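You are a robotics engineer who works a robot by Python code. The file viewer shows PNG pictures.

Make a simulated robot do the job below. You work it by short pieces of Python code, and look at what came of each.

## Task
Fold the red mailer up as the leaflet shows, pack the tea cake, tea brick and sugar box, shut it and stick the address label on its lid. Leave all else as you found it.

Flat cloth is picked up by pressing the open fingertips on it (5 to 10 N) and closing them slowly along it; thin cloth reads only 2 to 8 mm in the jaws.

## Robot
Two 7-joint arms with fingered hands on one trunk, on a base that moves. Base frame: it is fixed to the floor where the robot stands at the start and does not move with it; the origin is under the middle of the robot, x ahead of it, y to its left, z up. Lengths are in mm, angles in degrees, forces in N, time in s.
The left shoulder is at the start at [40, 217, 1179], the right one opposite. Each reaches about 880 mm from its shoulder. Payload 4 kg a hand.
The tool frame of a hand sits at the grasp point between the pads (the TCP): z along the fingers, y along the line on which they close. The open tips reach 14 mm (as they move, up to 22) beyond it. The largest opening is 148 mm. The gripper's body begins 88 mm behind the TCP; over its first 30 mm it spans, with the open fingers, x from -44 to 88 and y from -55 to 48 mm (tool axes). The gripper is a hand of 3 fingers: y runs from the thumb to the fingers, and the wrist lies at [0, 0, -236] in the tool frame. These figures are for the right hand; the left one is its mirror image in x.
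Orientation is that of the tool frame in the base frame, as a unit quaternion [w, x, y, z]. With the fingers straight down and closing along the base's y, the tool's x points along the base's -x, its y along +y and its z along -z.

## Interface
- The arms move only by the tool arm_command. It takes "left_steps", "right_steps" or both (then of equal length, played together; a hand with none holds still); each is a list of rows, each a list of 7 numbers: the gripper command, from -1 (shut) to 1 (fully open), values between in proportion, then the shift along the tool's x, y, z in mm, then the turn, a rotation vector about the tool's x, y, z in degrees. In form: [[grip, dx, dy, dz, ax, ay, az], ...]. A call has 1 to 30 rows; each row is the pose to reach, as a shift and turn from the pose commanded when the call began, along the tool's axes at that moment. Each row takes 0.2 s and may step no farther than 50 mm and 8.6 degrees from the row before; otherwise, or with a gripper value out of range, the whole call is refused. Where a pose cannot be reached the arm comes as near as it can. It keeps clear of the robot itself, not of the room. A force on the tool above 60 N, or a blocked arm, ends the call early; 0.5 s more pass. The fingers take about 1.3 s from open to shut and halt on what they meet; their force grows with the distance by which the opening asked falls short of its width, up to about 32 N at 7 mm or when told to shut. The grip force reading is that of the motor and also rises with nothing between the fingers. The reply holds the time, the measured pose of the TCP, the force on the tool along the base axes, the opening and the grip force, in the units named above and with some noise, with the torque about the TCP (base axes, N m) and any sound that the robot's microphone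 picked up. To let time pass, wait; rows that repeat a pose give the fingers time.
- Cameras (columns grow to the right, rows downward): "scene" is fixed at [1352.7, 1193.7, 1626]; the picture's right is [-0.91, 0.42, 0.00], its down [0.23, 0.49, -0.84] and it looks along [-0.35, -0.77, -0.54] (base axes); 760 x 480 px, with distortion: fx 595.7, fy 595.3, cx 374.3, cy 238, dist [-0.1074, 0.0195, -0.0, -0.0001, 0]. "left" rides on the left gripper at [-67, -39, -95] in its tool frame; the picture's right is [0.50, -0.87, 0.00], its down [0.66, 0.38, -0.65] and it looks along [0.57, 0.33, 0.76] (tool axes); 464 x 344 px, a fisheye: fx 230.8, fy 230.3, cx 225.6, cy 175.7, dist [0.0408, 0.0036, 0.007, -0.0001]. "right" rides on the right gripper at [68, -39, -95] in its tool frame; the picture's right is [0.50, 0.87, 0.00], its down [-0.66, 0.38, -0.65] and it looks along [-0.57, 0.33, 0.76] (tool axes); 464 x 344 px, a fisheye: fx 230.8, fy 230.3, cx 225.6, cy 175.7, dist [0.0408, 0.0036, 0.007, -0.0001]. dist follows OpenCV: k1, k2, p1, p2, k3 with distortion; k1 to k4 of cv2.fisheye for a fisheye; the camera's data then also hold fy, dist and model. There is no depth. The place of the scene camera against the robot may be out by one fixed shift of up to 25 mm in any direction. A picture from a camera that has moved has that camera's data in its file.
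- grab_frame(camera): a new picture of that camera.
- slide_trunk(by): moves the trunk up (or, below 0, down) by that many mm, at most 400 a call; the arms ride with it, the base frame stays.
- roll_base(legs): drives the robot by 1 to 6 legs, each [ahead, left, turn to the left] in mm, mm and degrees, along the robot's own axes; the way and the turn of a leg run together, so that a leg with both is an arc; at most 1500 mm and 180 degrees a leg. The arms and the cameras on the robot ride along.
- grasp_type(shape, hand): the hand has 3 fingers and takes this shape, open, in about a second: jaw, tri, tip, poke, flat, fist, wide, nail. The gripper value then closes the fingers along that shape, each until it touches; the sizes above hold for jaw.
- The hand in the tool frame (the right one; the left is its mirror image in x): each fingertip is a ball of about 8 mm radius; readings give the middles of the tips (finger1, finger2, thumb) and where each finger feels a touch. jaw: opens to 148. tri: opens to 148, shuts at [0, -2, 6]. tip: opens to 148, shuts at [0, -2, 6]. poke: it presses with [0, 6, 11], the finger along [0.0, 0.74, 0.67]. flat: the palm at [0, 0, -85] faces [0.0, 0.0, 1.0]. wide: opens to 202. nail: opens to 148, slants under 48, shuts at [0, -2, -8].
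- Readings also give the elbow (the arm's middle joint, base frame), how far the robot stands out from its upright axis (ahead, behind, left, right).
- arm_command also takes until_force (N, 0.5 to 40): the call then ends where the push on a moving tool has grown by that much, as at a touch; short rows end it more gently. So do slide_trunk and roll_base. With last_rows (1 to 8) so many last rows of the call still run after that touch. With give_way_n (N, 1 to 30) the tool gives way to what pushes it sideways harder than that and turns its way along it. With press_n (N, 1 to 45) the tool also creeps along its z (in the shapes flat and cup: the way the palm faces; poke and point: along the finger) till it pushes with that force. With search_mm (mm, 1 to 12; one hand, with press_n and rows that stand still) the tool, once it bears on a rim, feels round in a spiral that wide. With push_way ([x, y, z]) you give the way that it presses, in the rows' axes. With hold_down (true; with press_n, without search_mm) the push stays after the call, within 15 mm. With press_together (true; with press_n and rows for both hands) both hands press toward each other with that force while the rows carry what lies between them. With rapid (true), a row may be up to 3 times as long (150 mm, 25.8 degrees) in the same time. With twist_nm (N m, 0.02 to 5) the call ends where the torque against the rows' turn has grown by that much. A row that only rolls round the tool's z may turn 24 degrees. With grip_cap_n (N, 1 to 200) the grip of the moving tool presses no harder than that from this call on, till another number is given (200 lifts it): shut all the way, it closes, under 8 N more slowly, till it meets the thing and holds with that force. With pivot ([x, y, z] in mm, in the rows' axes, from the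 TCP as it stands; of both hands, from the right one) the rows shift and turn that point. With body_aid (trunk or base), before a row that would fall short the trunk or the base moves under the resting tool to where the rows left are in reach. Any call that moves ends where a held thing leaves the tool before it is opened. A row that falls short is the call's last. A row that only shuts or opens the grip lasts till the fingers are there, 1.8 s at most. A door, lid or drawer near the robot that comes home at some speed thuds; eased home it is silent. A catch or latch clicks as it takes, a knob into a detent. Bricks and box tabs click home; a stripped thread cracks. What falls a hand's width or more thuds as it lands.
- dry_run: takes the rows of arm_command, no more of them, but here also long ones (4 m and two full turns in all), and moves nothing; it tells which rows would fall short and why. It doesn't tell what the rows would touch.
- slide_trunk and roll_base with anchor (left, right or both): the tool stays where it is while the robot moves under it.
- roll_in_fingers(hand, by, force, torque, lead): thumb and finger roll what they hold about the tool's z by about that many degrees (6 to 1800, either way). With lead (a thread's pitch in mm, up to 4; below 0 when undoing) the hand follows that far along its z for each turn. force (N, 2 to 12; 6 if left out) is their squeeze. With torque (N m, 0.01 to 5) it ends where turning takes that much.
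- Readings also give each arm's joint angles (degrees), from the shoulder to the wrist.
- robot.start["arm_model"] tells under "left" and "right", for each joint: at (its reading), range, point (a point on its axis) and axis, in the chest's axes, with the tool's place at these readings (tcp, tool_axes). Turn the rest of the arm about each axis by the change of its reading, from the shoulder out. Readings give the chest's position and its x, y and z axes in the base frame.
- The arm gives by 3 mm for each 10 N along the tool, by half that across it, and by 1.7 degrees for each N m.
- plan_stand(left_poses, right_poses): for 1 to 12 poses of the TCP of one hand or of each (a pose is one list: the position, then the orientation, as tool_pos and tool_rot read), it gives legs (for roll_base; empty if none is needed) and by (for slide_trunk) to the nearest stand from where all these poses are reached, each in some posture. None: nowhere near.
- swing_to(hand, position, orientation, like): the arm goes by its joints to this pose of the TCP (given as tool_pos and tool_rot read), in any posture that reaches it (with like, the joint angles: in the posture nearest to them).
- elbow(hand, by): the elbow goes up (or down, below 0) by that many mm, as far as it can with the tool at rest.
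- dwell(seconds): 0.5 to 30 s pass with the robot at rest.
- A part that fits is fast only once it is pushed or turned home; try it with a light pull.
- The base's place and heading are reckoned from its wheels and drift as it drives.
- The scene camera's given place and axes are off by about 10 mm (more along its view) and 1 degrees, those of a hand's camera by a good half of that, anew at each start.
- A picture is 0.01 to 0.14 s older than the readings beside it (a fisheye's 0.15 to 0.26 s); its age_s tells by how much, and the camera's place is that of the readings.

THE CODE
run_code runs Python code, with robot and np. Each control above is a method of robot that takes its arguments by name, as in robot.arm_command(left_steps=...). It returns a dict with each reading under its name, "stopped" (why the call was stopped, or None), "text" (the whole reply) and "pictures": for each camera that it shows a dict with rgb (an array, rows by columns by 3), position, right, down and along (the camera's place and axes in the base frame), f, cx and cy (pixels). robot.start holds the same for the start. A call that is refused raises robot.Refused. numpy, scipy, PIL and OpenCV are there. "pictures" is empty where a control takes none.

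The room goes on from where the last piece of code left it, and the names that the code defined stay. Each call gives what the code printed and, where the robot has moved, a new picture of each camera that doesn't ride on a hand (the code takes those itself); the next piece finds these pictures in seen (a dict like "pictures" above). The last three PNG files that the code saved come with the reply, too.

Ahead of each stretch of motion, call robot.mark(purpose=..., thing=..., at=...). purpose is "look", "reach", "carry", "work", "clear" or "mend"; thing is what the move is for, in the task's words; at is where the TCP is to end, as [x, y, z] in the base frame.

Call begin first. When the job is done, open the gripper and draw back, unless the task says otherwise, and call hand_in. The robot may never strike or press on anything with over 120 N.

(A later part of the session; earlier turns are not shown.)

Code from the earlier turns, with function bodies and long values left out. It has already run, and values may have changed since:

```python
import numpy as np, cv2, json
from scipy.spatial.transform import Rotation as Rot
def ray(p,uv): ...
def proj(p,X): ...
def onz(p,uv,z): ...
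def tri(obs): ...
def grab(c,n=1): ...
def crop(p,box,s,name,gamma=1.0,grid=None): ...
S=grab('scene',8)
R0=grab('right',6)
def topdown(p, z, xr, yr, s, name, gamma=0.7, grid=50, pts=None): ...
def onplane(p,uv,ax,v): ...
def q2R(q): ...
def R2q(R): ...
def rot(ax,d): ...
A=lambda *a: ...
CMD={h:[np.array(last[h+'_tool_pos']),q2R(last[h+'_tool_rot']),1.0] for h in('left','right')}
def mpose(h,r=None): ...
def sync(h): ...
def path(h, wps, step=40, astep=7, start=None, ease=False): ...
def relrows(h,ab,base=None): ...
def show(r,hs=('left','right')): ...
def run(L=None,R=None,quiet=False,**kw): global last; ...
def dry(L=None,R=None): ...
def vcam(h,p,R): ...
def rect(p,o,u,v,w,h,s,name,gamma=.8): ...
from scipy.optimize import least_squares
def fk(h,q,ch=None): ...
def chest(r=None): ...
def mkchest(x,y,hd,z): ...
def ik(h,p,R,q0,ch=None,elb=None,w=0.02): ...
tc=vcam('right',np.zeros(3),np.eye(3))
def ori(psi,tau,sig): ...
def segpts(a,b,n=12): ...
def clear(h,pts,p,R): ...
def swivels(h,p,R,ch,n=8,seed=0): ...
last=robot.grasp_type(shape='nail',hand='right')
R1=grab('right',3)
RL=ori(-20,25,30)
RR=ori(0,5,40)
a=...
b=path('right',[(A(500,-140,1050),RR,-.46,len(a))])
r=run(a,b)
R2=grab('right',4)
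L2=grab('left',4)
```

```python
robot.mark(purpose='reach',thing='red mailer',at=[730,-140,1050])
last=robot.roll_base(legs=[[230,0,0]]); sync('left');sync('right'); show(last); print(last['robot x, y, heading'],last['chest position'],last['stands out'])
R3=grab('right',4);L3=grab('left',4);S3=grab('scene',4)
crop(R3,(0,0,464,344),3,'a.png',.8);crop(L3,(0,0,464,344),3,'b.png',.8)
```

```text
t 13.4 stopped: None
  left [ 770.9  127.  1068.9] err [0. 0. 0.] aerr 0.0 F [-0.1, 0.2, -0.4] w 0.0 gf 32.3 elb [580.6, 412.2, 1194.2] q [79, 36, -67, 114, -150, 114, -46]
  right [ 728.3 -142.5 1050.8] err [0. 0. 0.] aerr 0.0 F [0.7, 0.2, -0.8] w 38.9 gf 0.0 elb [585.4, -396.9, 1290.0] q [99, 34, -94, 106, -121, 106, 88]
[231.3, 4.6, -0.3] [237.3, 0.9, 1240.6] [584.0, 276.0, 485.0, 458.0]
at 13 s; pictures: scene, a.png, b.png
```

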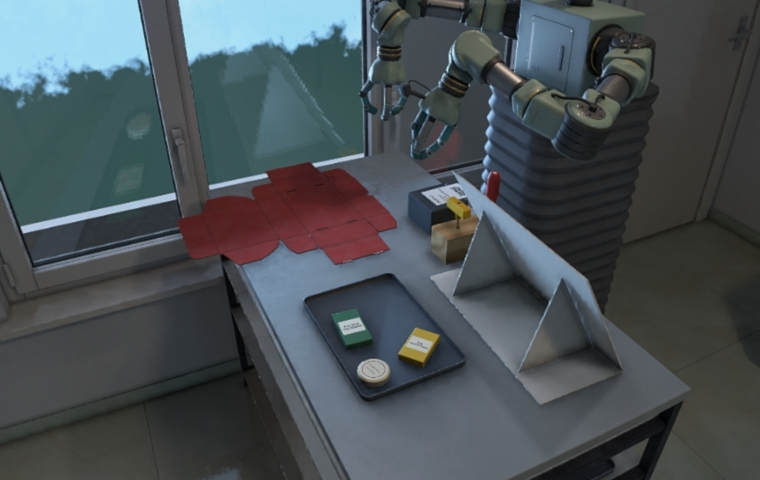

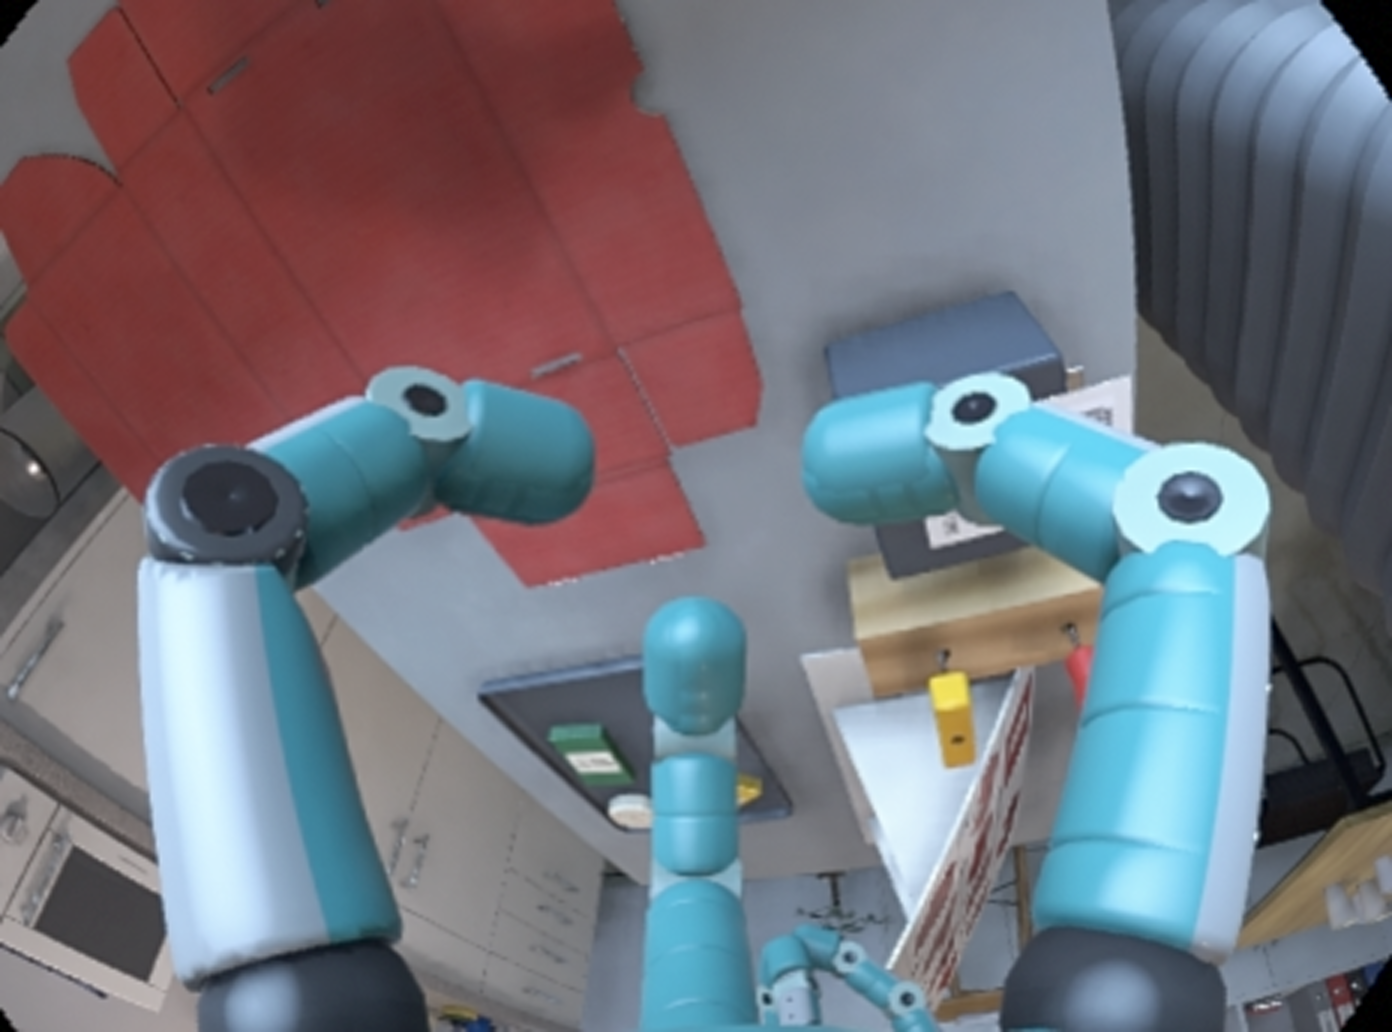

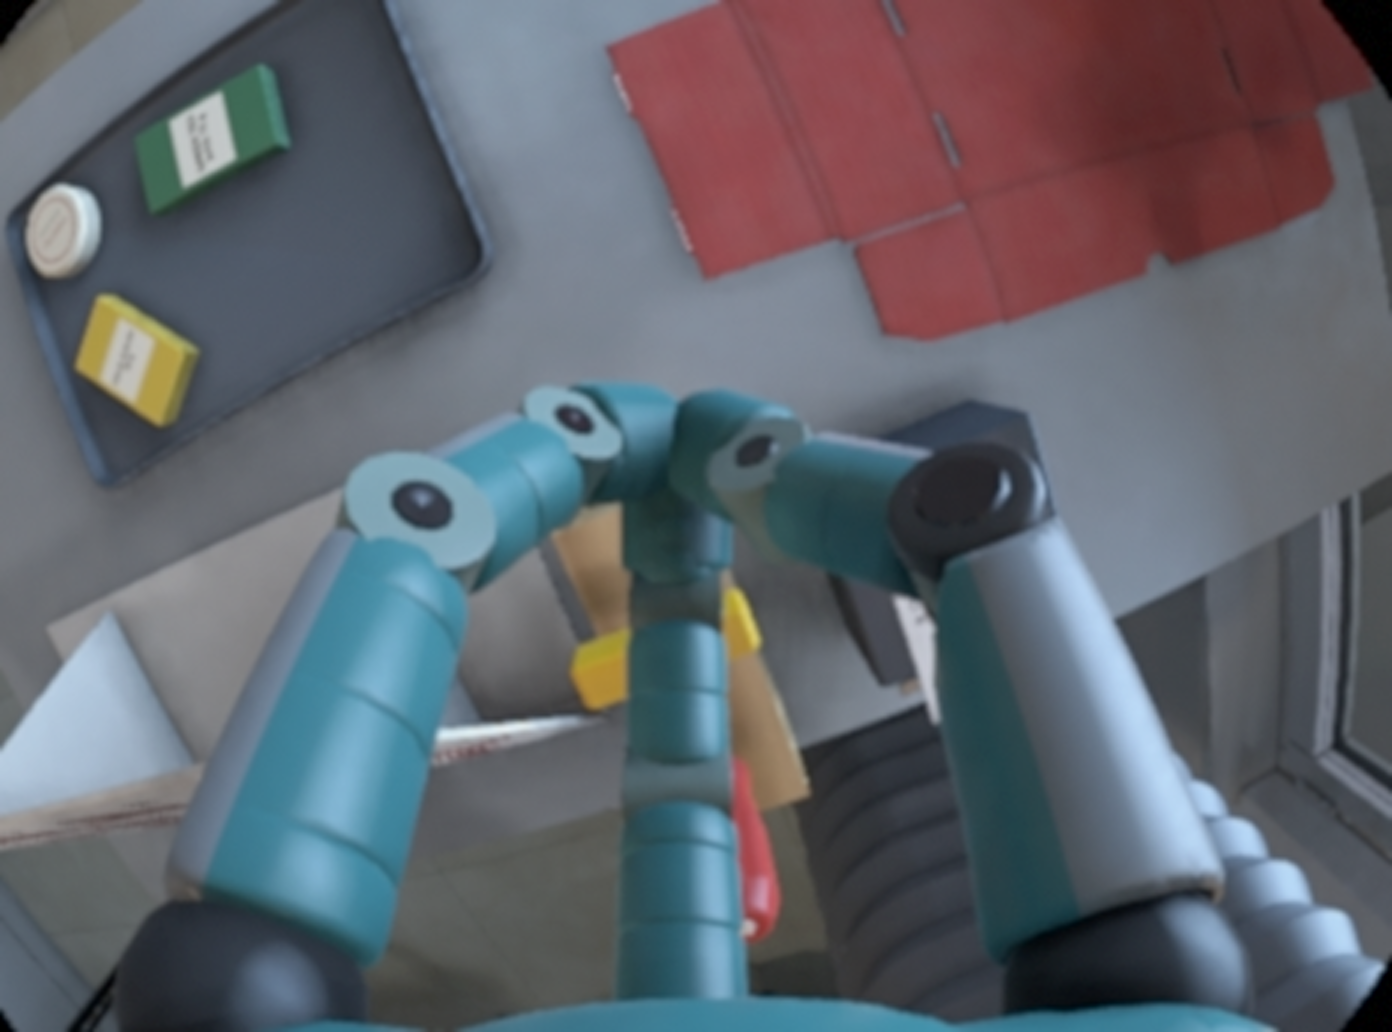

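```python
def status(r=None):
    r=r or last
    for h in('left','right'):
        p,R,pts=fk(h,r[h+'_joint angles'],chest(r)); print(h,clear(h,pts,*mpose(h,r)))
a=path('left',[(A(850,0,990),ori(-30,33,30),-1),(A(908,-100,890),ori(-35,38,30),-1)],step=35)
b=path('right',[(A(750,-245,885),ori(0,5,30),-.46,len(a))])
d=dry(a,b)
if 'every row' in d['text']:
    robot.mark(purpose='reach',thing='red mailer',at=[908,-100,890])
    r=run(a,b);status()
    R4=grab('right',4);L4=grab('left',4);S4=grab('scene',4)
    crop(R4,(0,0,464,344),3,'a.png',.8);crop(L4,(0,0,464,344),3,'b.png',.8)
```

```text
every row is in reach
left fingertips at the last pose, as now bent (base frame): [[917.0, -97.0, 886.0], [909.0, -97.0, 881.0], [911.0, -104.0, 887.0]]
right fingertips at the last pose, as now bent (base frame): [[722.0, -245.0, 891.0], [763.0, -221.0, 895.0], [763.0, -269.0, 895.0]]
t 16.8 stopped: None
  left [911.4 -96.2 889.7] err [ 3.4  3.8 -0.3] aerr 0.1 F [-0.8, -0.7, -0.2] w 0.0 gf 32.2 elb [609.3, 206.3, 1103.7] q [68, 3, -79, 61, -148, 62, -49]
  right [ 751.1 -244.9  885.7] err [1.1 0.1 0.7] aerr 0.2 F [-0.4, -1.2, 0.5] w 38.9 gf 0.1 elb [546.1, -450.3, 1188.9] q [80, 44, -96, 98, -130, 89, 91]
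  extra {"left joints allow a turn about the tool's z of": [150.0, -230.0], "right joints allow a turn about the tool's z of": [110.0, -270.0]}
left {'sd': 44, 'T': 95, 'leaf': 38, 'disp': 134, 'ymin': -123}
right {'sd': 375, 'T': 313, 'leaf': 412, 'disp': 184, 'ymin': -521}
at 17 s; pictures: scene, a.png, b.png
```

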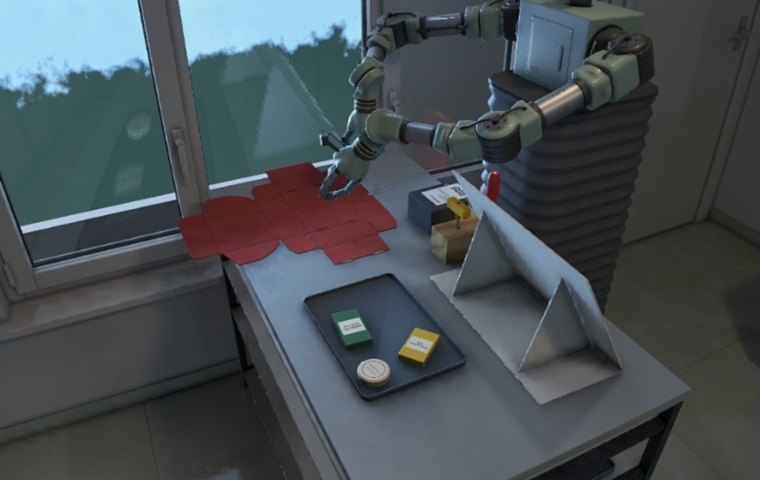

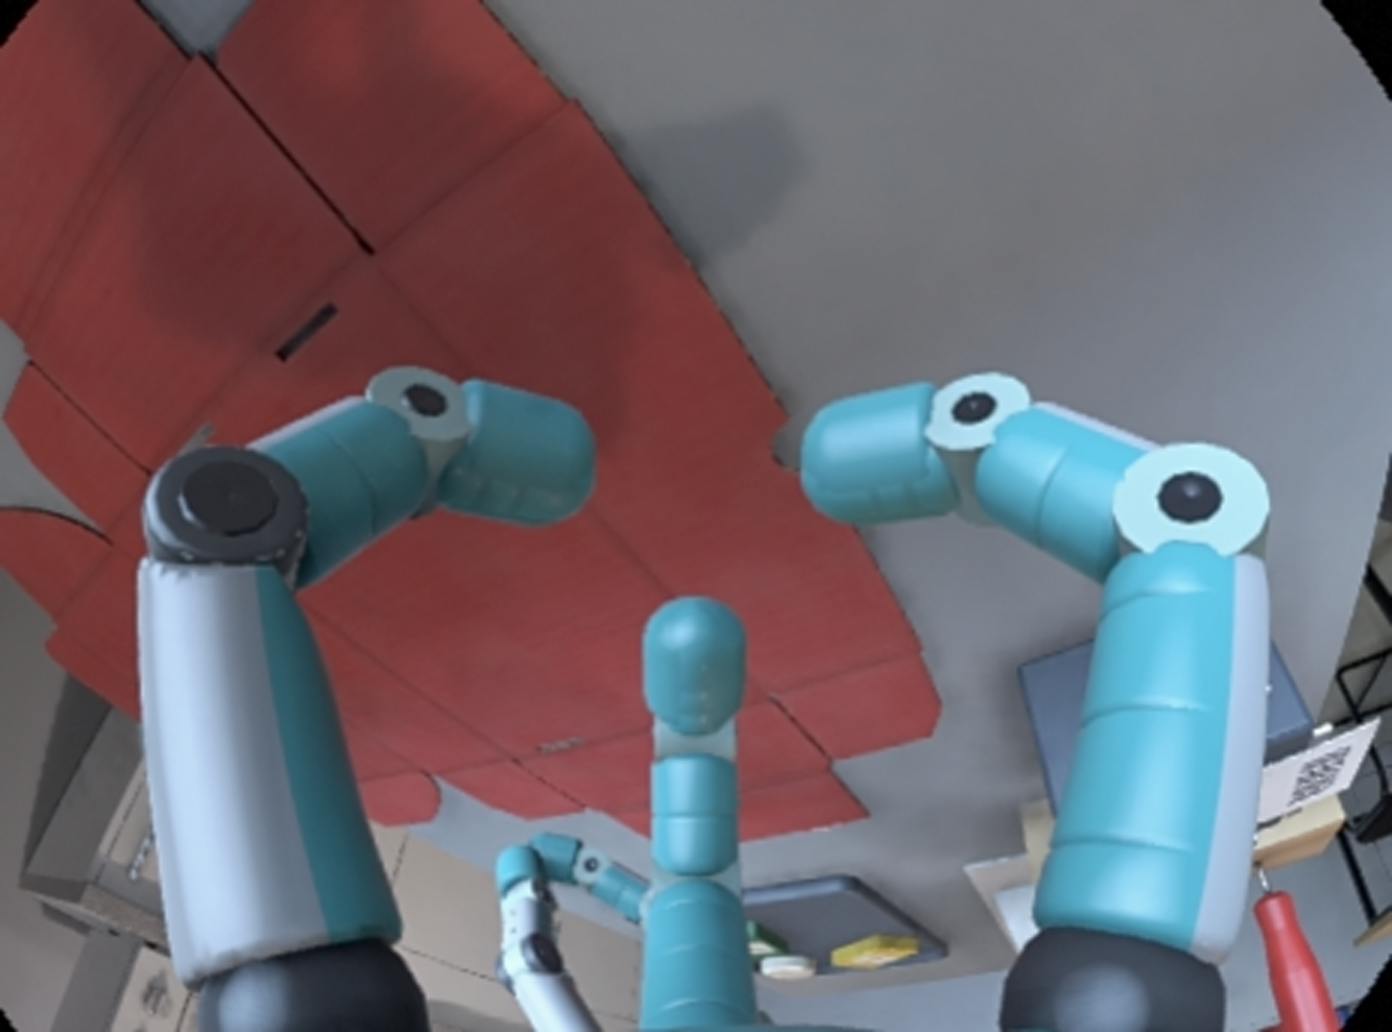

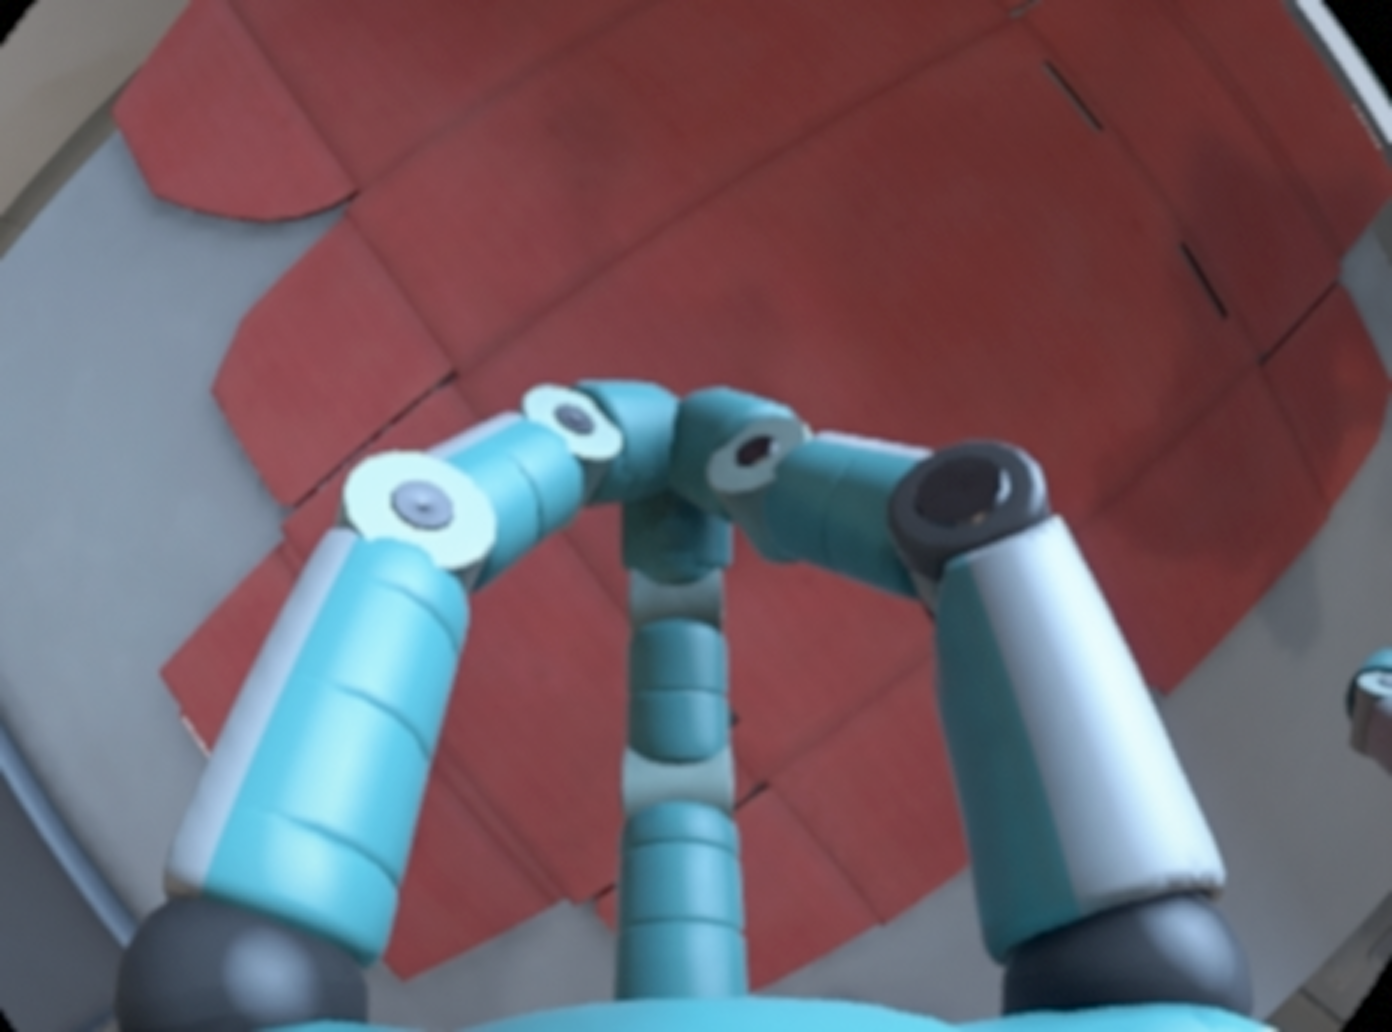

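```python
robot.mark(purpose='reach',thing='red mailer',at=[912,-100,815])
last=robot.elbow(hand='left',by=70); sync('left');sync('right'); show(last);status()
r=run(L=path('left',[(A(912,-100,835),None,None)],step=30));status()
```

```text
t 18.2 stopped: None
  left [911.9 -95.4 889.6] err [0. 0. 0.] aerr 0.0 F [-0.5, 0.3, 0.4] w 0.0 gf 32.1 elb [629.6, 199.9, 1167.8] q [80, 2, -106, 61, -127, 44, -31]
  right [ 751.2 -244.8  885.8] err [0. 0. 0.] aerr 0.0 F [0.5, -0.4, 0.5] w 38.9 gf 0.1 elb [546.1, -450.3, 1188.9] q [80, 44, -96, 98, -130, 89, 91]
left {'sd': 109, 'T': 138, 'leaf': 59, 'disp': 134, 'ymin': -122}
right {'sd': 375, 'T': 313, 'leaf': 412, 'disp': 184, 'ymin': -521}
t 20.2 stopped: None
  left [ 909.9 -100.3  836.5] err [-2.1 -0.3  1.5] aerr 0.0 F [0.1, -0.1, -0.2] w 0.0 gf 32.0 elb [618.5, 182.5, 1133.0] q [74, -1, -107, 53, -128, 40, -32]
  extra {"left joints allow a turn about the tool's z of": [150.0, -230.0]}
left {'sd': 67, 'T': 96, 'leaf': 52, 'disp': 102, 'ymin': -127}
right {'sd': 375, 'T': 313, 'leaf': 412, 'disp': 184, 'ymin': -521}
at 20 s; pictures: scene
```

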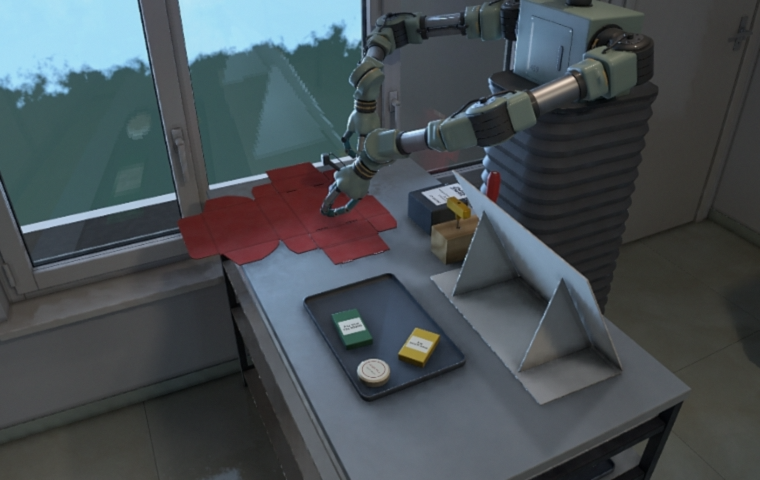

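```python
def tips(h,r=None):
    r=r or last; p,R=mpose(h,r); return np.array(r[h+'_fingertips'])@R.T+p
sync('left');L5=grab('left',3)
r=run(L=path('left',[(CMD['left'][0]+A(0,0,-30),None,None)],step=3),until_force=4)
print(r['text']);print(tips('left'))
```

```text
t 22.3 stopped: stopped in row 8 (left hand): the force on the tool changed by as much as was asked; the commanded pose now lies on the row's line, as far along as the tool got
  left [ 910.  -102.6  819.2] err [ 0.1 -2.3 12.7] aerr 0.1 F [0.6, 0.8, 1.4] w 0.0 gf 32.1 elb [614.7, 171.9, 1119.9] q [72, -2, -106, 49, -127, 38, -34]
  extra {"left joints allow a turn about the tool's z of": [150.0, -240.0], 'stopped in row 8 (left hand)': "the force on the tool changed by as much as was asked; the commanded pose now lies on the row's line, as far along as the tool got"}
clock: 22.3
left_tool_pos: [910.0, -102.6, 819.2]
left_tool_rot: [0.274, 0.041, 0.945, -0.174]
left_wrist_force: [0.6, 0.8, 1.4]
left_wrist_torque: [-0.01, 0.0, 0.01]
left_width: 0.0
left_gripper_force: 32.1
left_shape: jaw
left_fingertips: [[-5.8, 3.0, 5.9], [4.9, 3.1, 5.8], [0.2, -5.0, 5.8]]
left_joint angles: [72.1, -2.4, -106.4, 48.8, -126.6, 37.6, -34.1]
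left_elbow: [614.7, 171.9, 1119.9]
right_tool_pos: [751.4, -244.5, 885.5]
right_tool_rot: [0.041, -0.257, 0.965, -0.011]
right_wrist_force: [0.9, -0.4, -0.2]
right_wrist_torque: [-0.03, -0.03, 0.02]
right_width: 38.9
right_gripper_force: 0.0
right_shape: nail
right_fingertips: [[24.1, 14.6, -7.9], [-24.0, 13.6, -7.4], [0.1, -28.5, -8.0]]
right_joint angles: [79.8, 44.0, -96.4, 98.4, -130.2, 89.2, 90.6]
right_elbow: [547.5, -448.2, 1187.2]
left joints allow a turn about the tool's z of: [150.0, -240.0]
trunk travel left (down, up): [-411.0, 95.0]
robot x, y, heading: [231.3, 4.6, -0.3]
stands out: [706.0, 276.0, 276.0, 521.0]
chest position: [237.1, -0.2, 1239.9]
chest axes: [[1.0, -0.0044, -0.0052], [0.0044, 1.0, 0.0014], [0.0052, -0.0014, 1.0]]
stopped in row 8 (left hand): the force on the tool changed by as much as was asked; the commanded pose now lies on the row's line, as far along as the tool got
[[ 918.4 -101.8  816.7]
 [ 909.3 -101.8  811.1]
 [ 911.9 -109.3  816. ]]
at 22 s; pictures: scene
```

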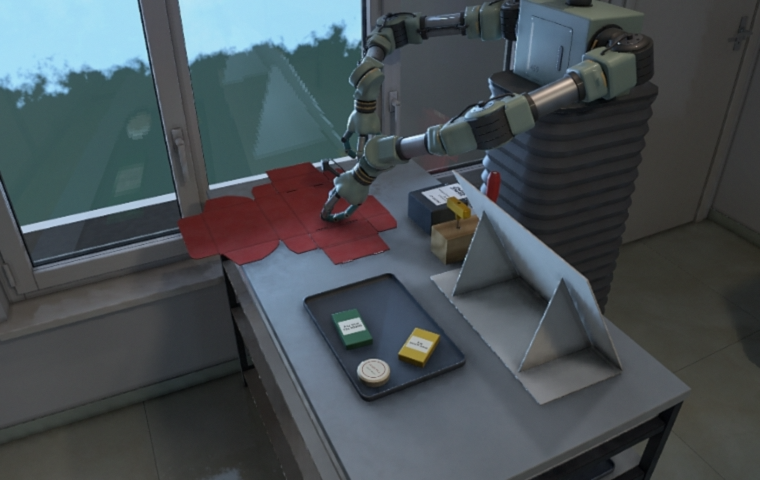

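```python
def c3(d,s=3,o=(0,0)): return {k:((v[0]+.5)/s-.5+o[0],(v[1]+.5)/s-.5+o[1]) for k,v in d.items()}
VIEWS=[('right',R3,c3(dict(BR=(181,107),WR=(121,183),FL=(620,347),EL0=(741,308),EL1=(674,448),LTf=(705,546),LTb=(527,587),sRb1=(209,93),sRb0=(247,60),sLf1=(533,375),sLf0=(580,357),nR=(641,68),nL=(663,114)))),
('left',L3,c3(dict(LTb=(607,46),LTf=(707,279),FL=(962,206),EL1=(856,248),EL0=(1005,322),sLf1=(937,115),sLf0=(958,164),FR=(1254,126),nL=(1147,270),nR=(1169,265)))),
('right',R4,c3(dict(FR=(374,252),ER0=(576,98),sRf0=(334,308),sRf1=(280,356),FL=(770,697),EL0=(921,652),EL1=(834,759),LTf=(871,818),BL=(514,760),WR=(111,542),sLb1=(538,750),sLb0=(581,741),nR=(788,417)))),
('left',L4,c3(dict(BL=(457,373),WL=(357,194),sRb1=(1046,62),sRb0=(1101,129),sRf1=(1184,244),sRf0=(1224,316),FR=(1262,361),LTb=(160,672),LTf=(405,980),FL=(766,786),EL0=(884,922)))),
('scene',S,c3(dict(LTf=(1349,656),LTb=(1023,747),BL=(866,567),FL=(1210,476),FR=(996,250),BR=(682,315),WL=(690,601),WR=(535,358),RTf=(866,133),RTb=(606,188),EL1=(1282,551)),6,(165,140))),
('right',R2,c3(dict(FR=(183,263),ER0=(302,152),sRf0=(161,306),sRf1=(123,345),sRb0=(72,412),sRb1=(41,443),nR=(465,410),nL=(500,464),LTf=(728,996),LTb=(535,1044)),5))]
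CAL={c:np.zeros(6) for c in('left','right','scene')}
def fix(p,e):
    q=dict(p);M=np.array([p['right'],p['down'],p['along']]);U,_,Vt=np.linalg.svd(M);M=U@Vt
    q['position']=np.array(p['position'])+e[:3]@M
    q['right'],q['down'],q['along']=Rot.from_rotvec(np.radians(e[3:])).as_matrix().T@M
    return q
names=sorted({k for v in VIEWS for k in v[2]}); ZT=803.0
X0=np.array([np.mean([onz(p,[d[k]],ZT)[0,:2] for c,p,d in VIEWS if k in d],0) for k in names])
cams=['left','right','scene']
def res(x):
    E=x[:18].reshape(3,6);V=x[18:18+6*len(VIEWS)].reshape(-1,6);X=x[18+6*len(VIEWS):].reshape(-1,2);out=[]
    for i,(c,p,d) in enumerate(VIEWS):
        q=fix(p,E[cams.index(c)]+V[i]);ks=list(d)
        out.append(((proj(q,[[*X[names.index(k)],ZT] for k in ks])-np.array([d[k] for k in ks]))/.6).ravel())
        out.append(V[i]/(A(1,1,1,.15,.15,.15)*(3 if p is R2 else 1)))
    out+=[E[0]/A(4,4,4,.6,.6,.6),E[1]/A(4,4,4,.6,.6,.6),E[2]/A(15,15,20,1,1,1)]
    return np.concatenate(out)
s=least_squares(res,np.r_[np.zeros(18+6*len(VIEWS)),X0.ravel()],loss='soft_l1')
np.set_printoptions(precision=2)
print(np.sqrt(np.mean(s.fun**2)),s.x[:18].reshape(3,6),s.x[18:18+6*len(VIEWS)].reshape(-1,6))
np.set_printoptions(precision=1)
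XB=dict(zip(names,s.x[18+6*len(VIEWS):].reshape(-1,2)));print(XB)
for i,c in enumerate(cams): CAL[c]=s.x[:18].reshape(3,6)[i]
def G(c,n=3): 
    p=grab(c,n); q=fix(p,CAL[c]); q['raw']=p; return q
topdown(fix(R4,CAL['right']),ZT,(700,1000),(-490,-90),3.5,'a.png');topdown(fix(L4,CAL['left']),ZT,(780,1200),(-400,110),2.8,'b.png');topdown(fix(S,CAL['scene']),ZT,(700,1300),(-500,120),2,'c.png');
```

```text
0.5086891184975868 [[-0.2   4.87  2.77  0.26  0.46  0.06]
 [-3.7   0.74 -0.53 -0.07 -0.15  0.11]
 [-5.44 -3.85 15.41 -0.43 -0.49 -0.05]] [[ 0.17  0.22  0.52 -0.02 -0.01  0.02]
 [-0.05  0.07 -0.41 -0.    0.01  0.02]
 [-0.21 -0.19 -0.35  0.03  0.01 -0.04]
 [ 0.04  0.13  0.61  0.02  0.01 -0.02]
 [-0.02 -0.02  0.03 -0.01 -0.01 -0.  ]
 [-1.28  0.18 -1.64 -0.2  -0.03  0.27]]
{'BL': array([979.7, -63. ]), 'BR': array([ 987.5, -305.7]), 'EL0': array([746.6, -70.8]), 'EL1': array([813.1,   3.7]), 'ER0': array([ 752.5, -311.6]), 'FL': array([818.1, -67.2]), 'FR': array([ 825.8, -310.2]), 'LTb': array([966.8,  92.9]), 'LTf': array([821.7,  88.3]), 'RTb': array([ 983.3, -458.1]), 'RTf': array([ 840.9, -462.5]), 'WL': array([1054.6,  -67.7]), 'WR': array([1061.8, -296.3]), 'nL': array([ 749. , -180.2]), 'nR': array([ 749.4, -203.5]), 'sLb0': array([927. , -68.1]), 'sLb1': array([957.1, -68. ]), 'sLf0': array([841.7, -71.5]), 'sLf1': array([872.9, -70. ]), 'sRb0': array([ 932.8, -301.9]), 'sRb1': array([ 964.9, -301. ]), 'sRf0': array([ 849.7, -304.3]), 'sRf1': array([ 880.7, -304.2])}
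at 22 s; pictures: a.png, b.png, c.png
```

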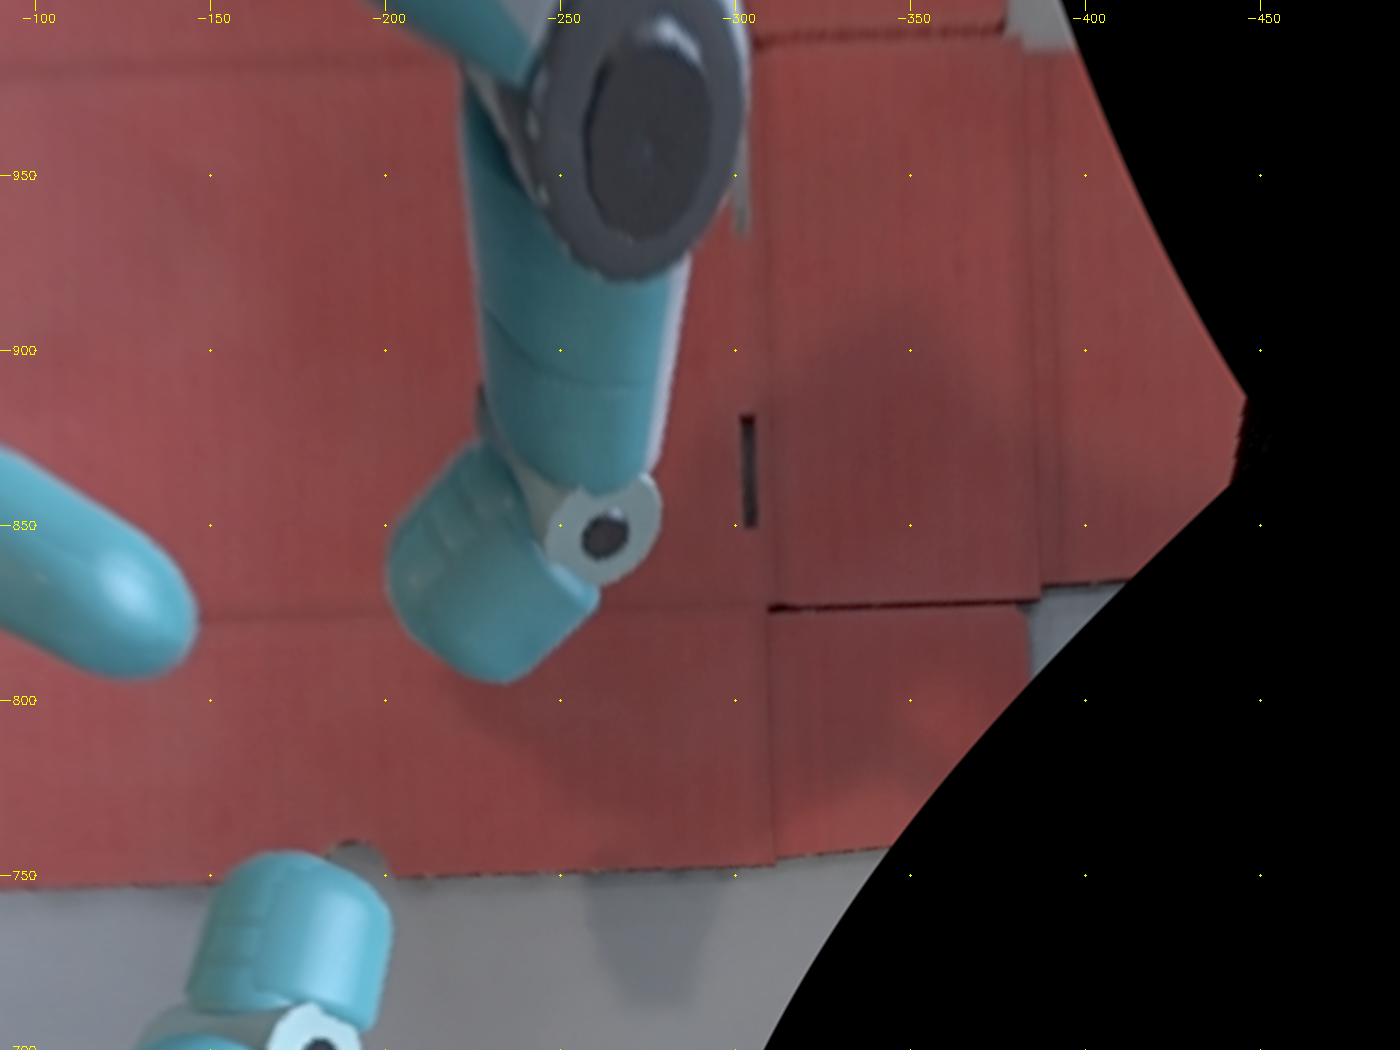

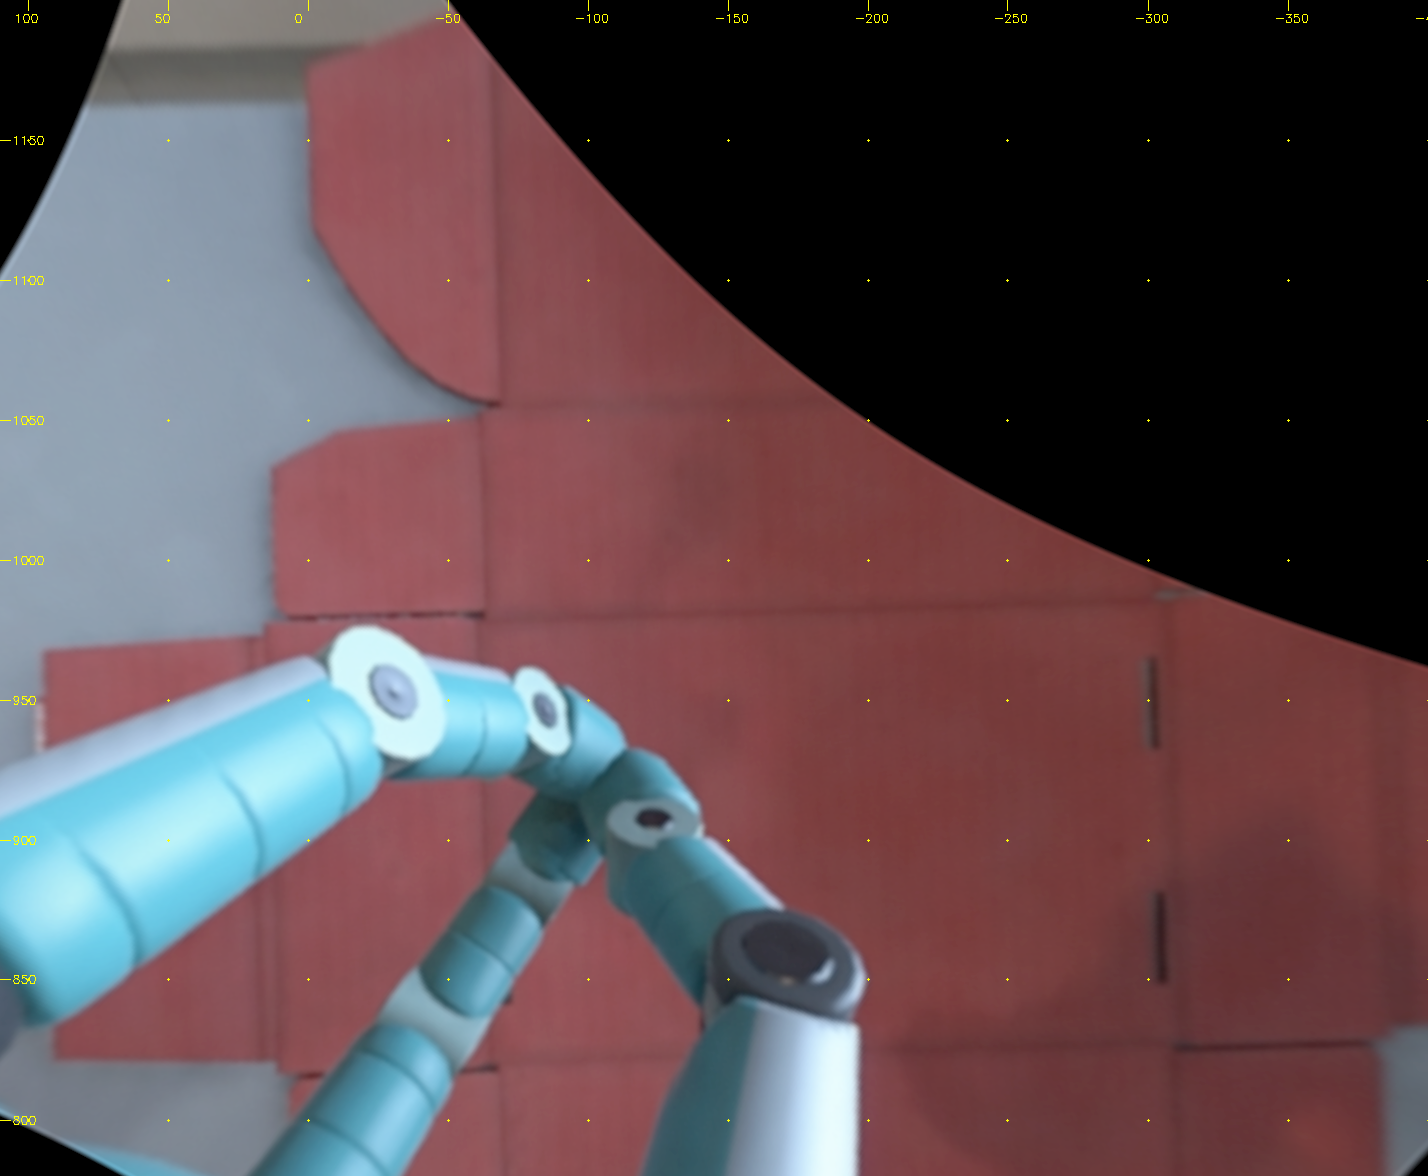

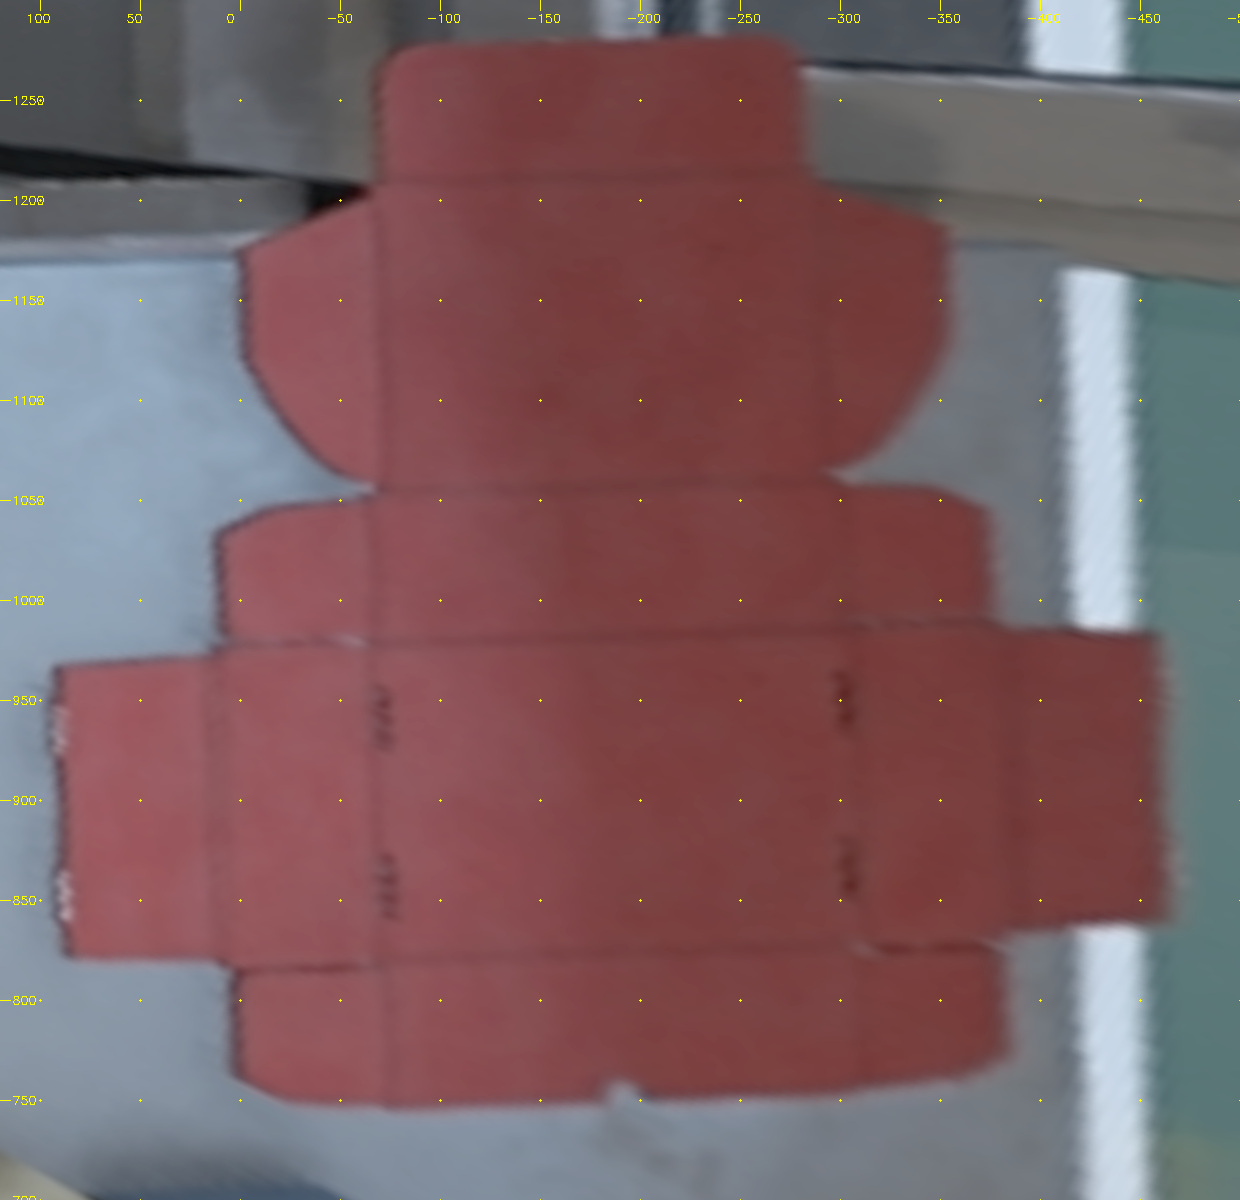

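```python
def press(h,n,way=(0,0,-1),rows=3,hold=True,**kw):
    sync(h)
    w=CMD[h][1].T@np.array(way,float)
    a=[tuple(CMD[h])]*rows
    return run(**{'L' if h=='left' else 'R':a},press_n=n,push_way=w.tolist(),hold_down=hold,**kw)
robot.mark(purpose='work',thing='red mailer floor',at=[910,-102,817])
r=press('left',10)
sync('right')
RN=ori(1.8,4,30); f1=A(24.1,14.6,-7.9)
tgt=A(735,-245,822)-RN@f1
robot.mark(purpose='reach',thing='red mailer front wall',at=(tgt-A(0,0,12)).tolist())
r=run(R=path('right',[(tgt,RN,None)],step=25));print(tips('right'))
r=run(R=path('right',[(tgt-A(0,0,18),RN,None)],step=2),until_force=3);print(tips('right'))
print(r['left_wrist_force'],r['right_fingertips'])
R5=G('right');crop(R5,(130,60,400,260),5,'a.png',.8)
print(onplane(tc,[(140,133),(77,165)],0,10))
```

```text
t 23.4 stopped: None
  left [ 910.3 -102.5  819. ] err [ 0.3  0.1 -0.2] aerr 0.2 F [-2.7, -0.4, 12.6] w 0.0 gf 32.3 elb [614.6, 173.5, 1117.8] q [72, -3, -106, 48, -126, 37, -35]
  extra {'left_mean force': [-1.12, -0.02, 7.81], 'left_still pressing with': 10, 'left_touch': [None, [23.2, 14.5, -2.1], None], 'right_mean force': [-0.11, -0.01, -0.11], "left joints allow a turn about the tool's z of": [150.0, -240.0]}
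t 24.6 stopped: None
  right [ 766.1 -245.8  817.6] err [ 2.4 -1.1  1.5] aerr 0.1 F [0.6, 0.2, -0.2] w 38.9 gf 0.0 elb [553.2, -428.6, 1148.9] q [73, 40, -96, 87, -130, 82, 86]
  extra {'left_still pressing with': 10, 'left_touch': [None, [23.3, 14.2, -0.9], None], "right joints allow a turn about the tool's z of": [110.0, -270.0]}
[[ 737.4 -246.1  823.6]
 [ 778.8 -221.6  825.9]
 [ 780.4 -270.1  826.6]]
t 27.2 stopped: stopped in row 9 (right hand): the force on the tool changed by as much as was asked; the commanded pose now lies on the row's line, as far along as the tool got
  right [ 764.7 -245.5  801.6] err [ 1.  -0.8  3.5] aerr 0.1 F [-0.2, 1.3, 1.8] w 39.3 gf 0.0 elb [554.8, -425.4, 1136.3] q [71, 39, -96, 86, -130, 81, 86]
  extra {'left_still pressing with': 10, 'left_touch': [None, [23.1, 14.0, -0.3], None], 'right_touch': [None, [-16.9, 16.6, 0.5], [5.7, -23.5, -0.2]], "right joints allow a turn about the tool's z of": [110.0, -270.0], 'stopped in row 9 (right hand)': "the force on the tool changed by as much as was asked; the commanded pose now lies on the row's line, as far along as the tool got"}
[[ 736.  -245.8  807.5]
 [ 777.4 -221.3  809.9]
 [ 779.  -269.8  810.6]]
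[-1.3, 0.7, 10.4] [[24.1, 14.6, -7.9], [-24.0, 13.6, -7.4], [0.1, -28.5, -8.0]]
[[ 10.  -46.8 -14. ]
 [ 10.  -60.2 -43.9]]
at 27 s; pictures: scene, a.png
```

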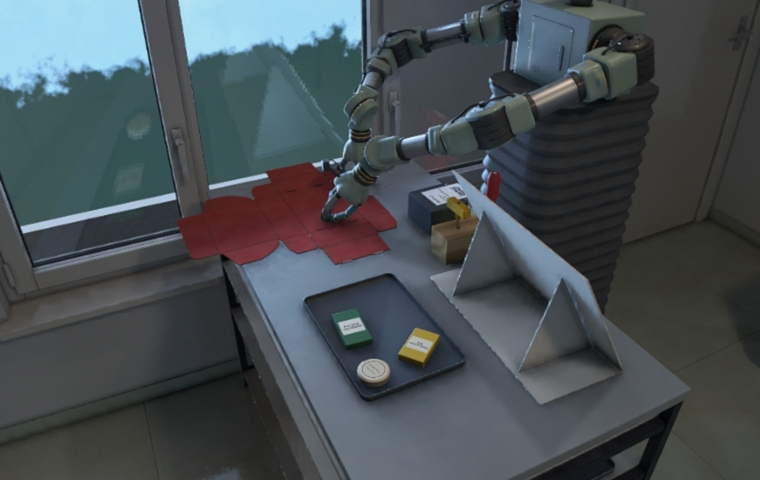

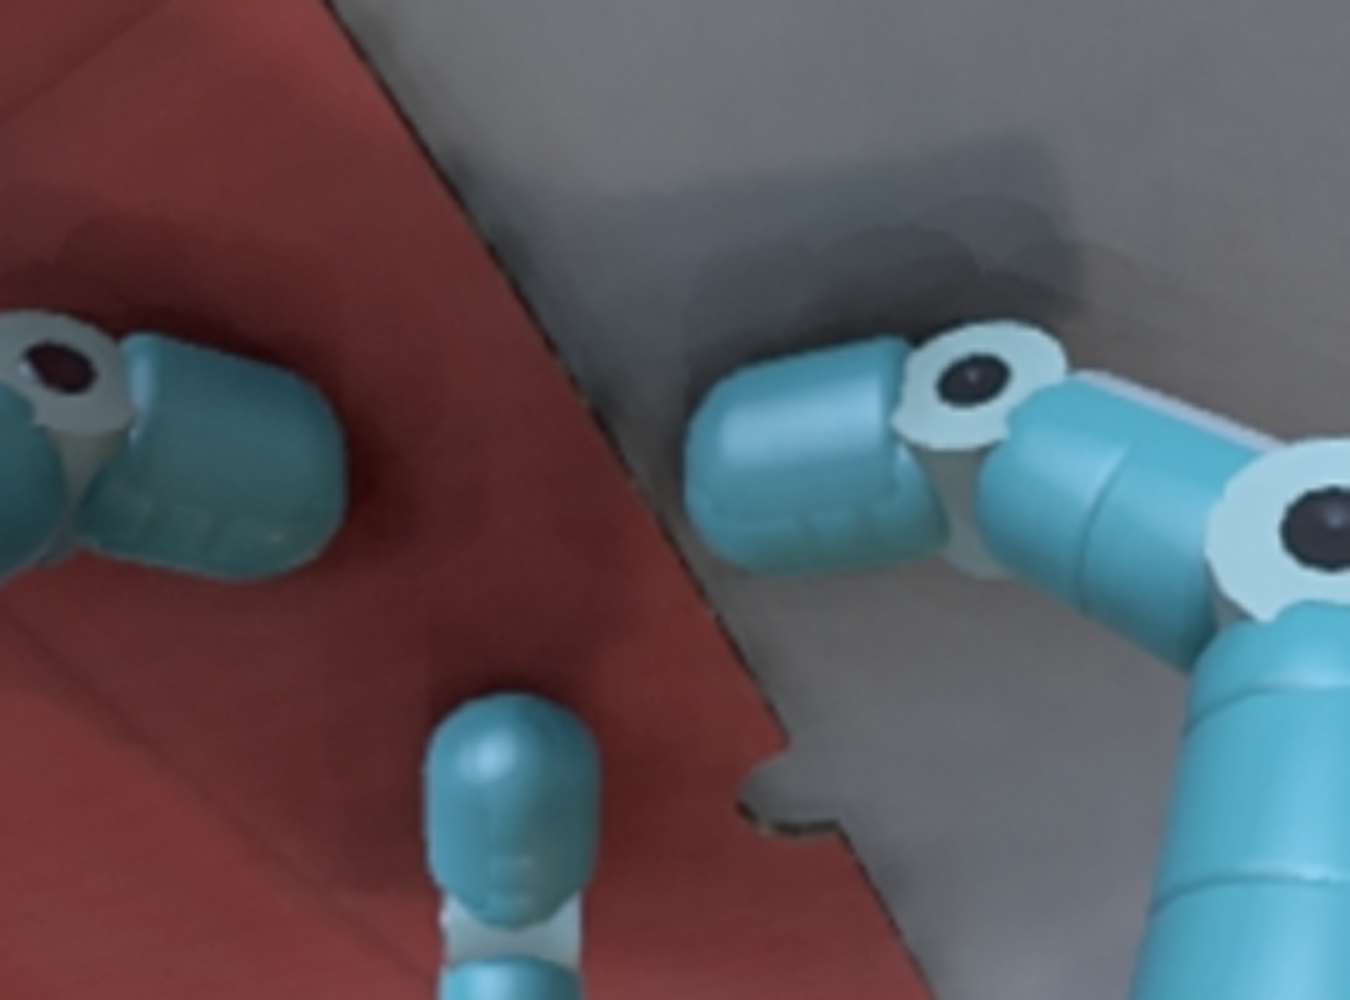

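```python
RN=ori(1.8,7,30); f1=A(27.5,16,-7.9)
tgt=A(738,-245,809.5)-RN@f1
r=run(R=path('right',[(tgt,RN,-.375,3)]));print(tips('right'),r['right_fingertips'])
sync('right')
r=run(R=path('right',[(CMD['right'][0]-A(0,0,7),None,None)],step=1),until_force=2.5);print(tips('right'))
```

```text
t 28.5 stopped: None
  right [ 771.7 -245.4  806.6] err [ 1.2 -1.3  1.1] aerr 0.2 F [-0.9, -0.1, -0.1] w 47.2 gf 0.0 elb [549.0, -429.3, 1136.3] q [71, 40, -96, 87, -133, 79, 88]
  extra {'left_still pressing with': 10, 'left_touch': [None, [22.5, 13.8, -0.8], None], "right joints allow a turn about the tool's z of": [110.0, -270.0]}
[[ 739.9 -246.8  811.3]
 [ 784.7 -217.7  817.2]
 [ 787.  -271.1  816.5]] [[27.0, 15.2, -8.5], [-26.7, 16.0, -8.8], [-0.3, -30.4, -8.1]]
t 30.2 stopped: stopped in row 6 (right hand): the force on the tool changed by as much as was asked; the commanded pose now lies on the row's line, as far along as the tool got
  right [ 770.9 -243.5  803.4] err [-0.8  1.9  3.8] aerr 0.1 F [-0.1, 0.2, 1.0] w 47.2 gf 0.2 elb [552.7, -428.6, 1136.8] q [70, 40, -96, 87, -133, 79, 88]
  extra {'left_still pressing with': 10, 'left_touch': [None, [22.8, 14.1, -0.4], None], 'right_touch': [[27.4, 15.3, -0.6], None, None], "right joints allow a turn about the tool's z of": [110.0, -270.0], 'stopped in row 6 (right hand)': "the force on the tool changed by as much as was asked; the commanded pose now lies on the row's line, as far along as the tool got"}
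[[ 740.5 -245.   807.2]
 [ 783.9 -215.8  814. ]
 [ 786.2 -269.2  813.3]]
at 30 s; pictures: scene
```

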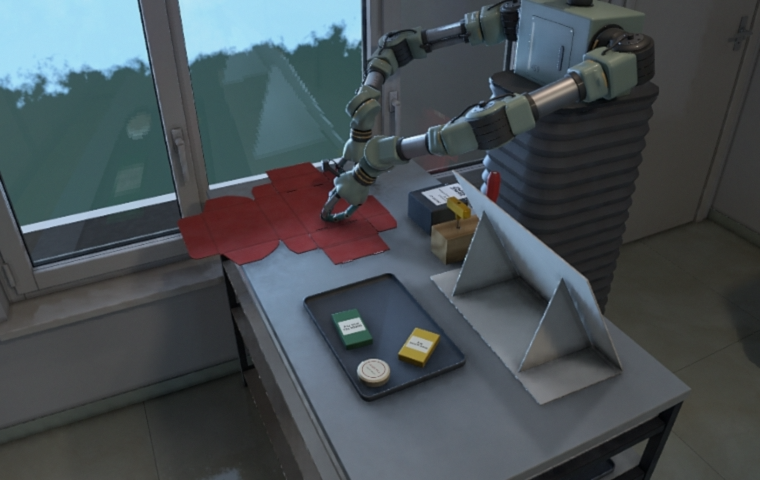

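```python
def brief(r,h):
    print(h,'tips',tips(h,r).tolist() if 0 else tips(h,r)[0],'F',r[h+'_wrist_force'],'mean',r.get(h+'_mean force'),'touch',r.get(h+'_touch'))
robot.mark(purpose='work',thing='red mailer front wall',at=[780,-244,803])
p0=CMD['right'][0].copy()
a=path('right',[(p0+A(9,0.3,-.3),None,None)],step=1.5); a+=[a[-1]]*2
r=run(R=a,until_force=7);brief(r,'right');print(r['right_fingertips'])
R6=G('right');crop(R6,(130,60,400,260),5,'a.png',.8)
```

```text
t 32.1 stopped: None
  right [ 777.8 -243.9  802.9] err [-2.1 -0.7 -0.2] aerr 0.3 F [-2.8, -0.2, 3.3] w 48.0 gf 0.1 elb [555.1, -421.3, 1136.0] q [70, 39, -96, 85, -132, 79, 87]
  extra {'left_mean force': [-1.58, -0.11, 9.54], 'left_still pressing with': 10, 'left_touch': [None, [24.1, 14.0, -0.8], None], 'right_mean force': [-2.97, 0.16, 3.77], 'right_touch': [[25.0, 13.7, -1.6], None, None], "right joints allow a turn about the tool's z of": [110.0, -270.0]}
right tips [ 744.9 -245.1  806.8] F [-2.8, -0.2, 3.3] mean [-2.97, 0.16, 3.77] touch [[25.0, 13.7, -1.6], None, None]
[[28.0, 16.0, -7.7], [-26.7, 16.0, -8.8], [-0.3, -30.4, -8.1]]
at 32 s; pictures: scene, a.png
```

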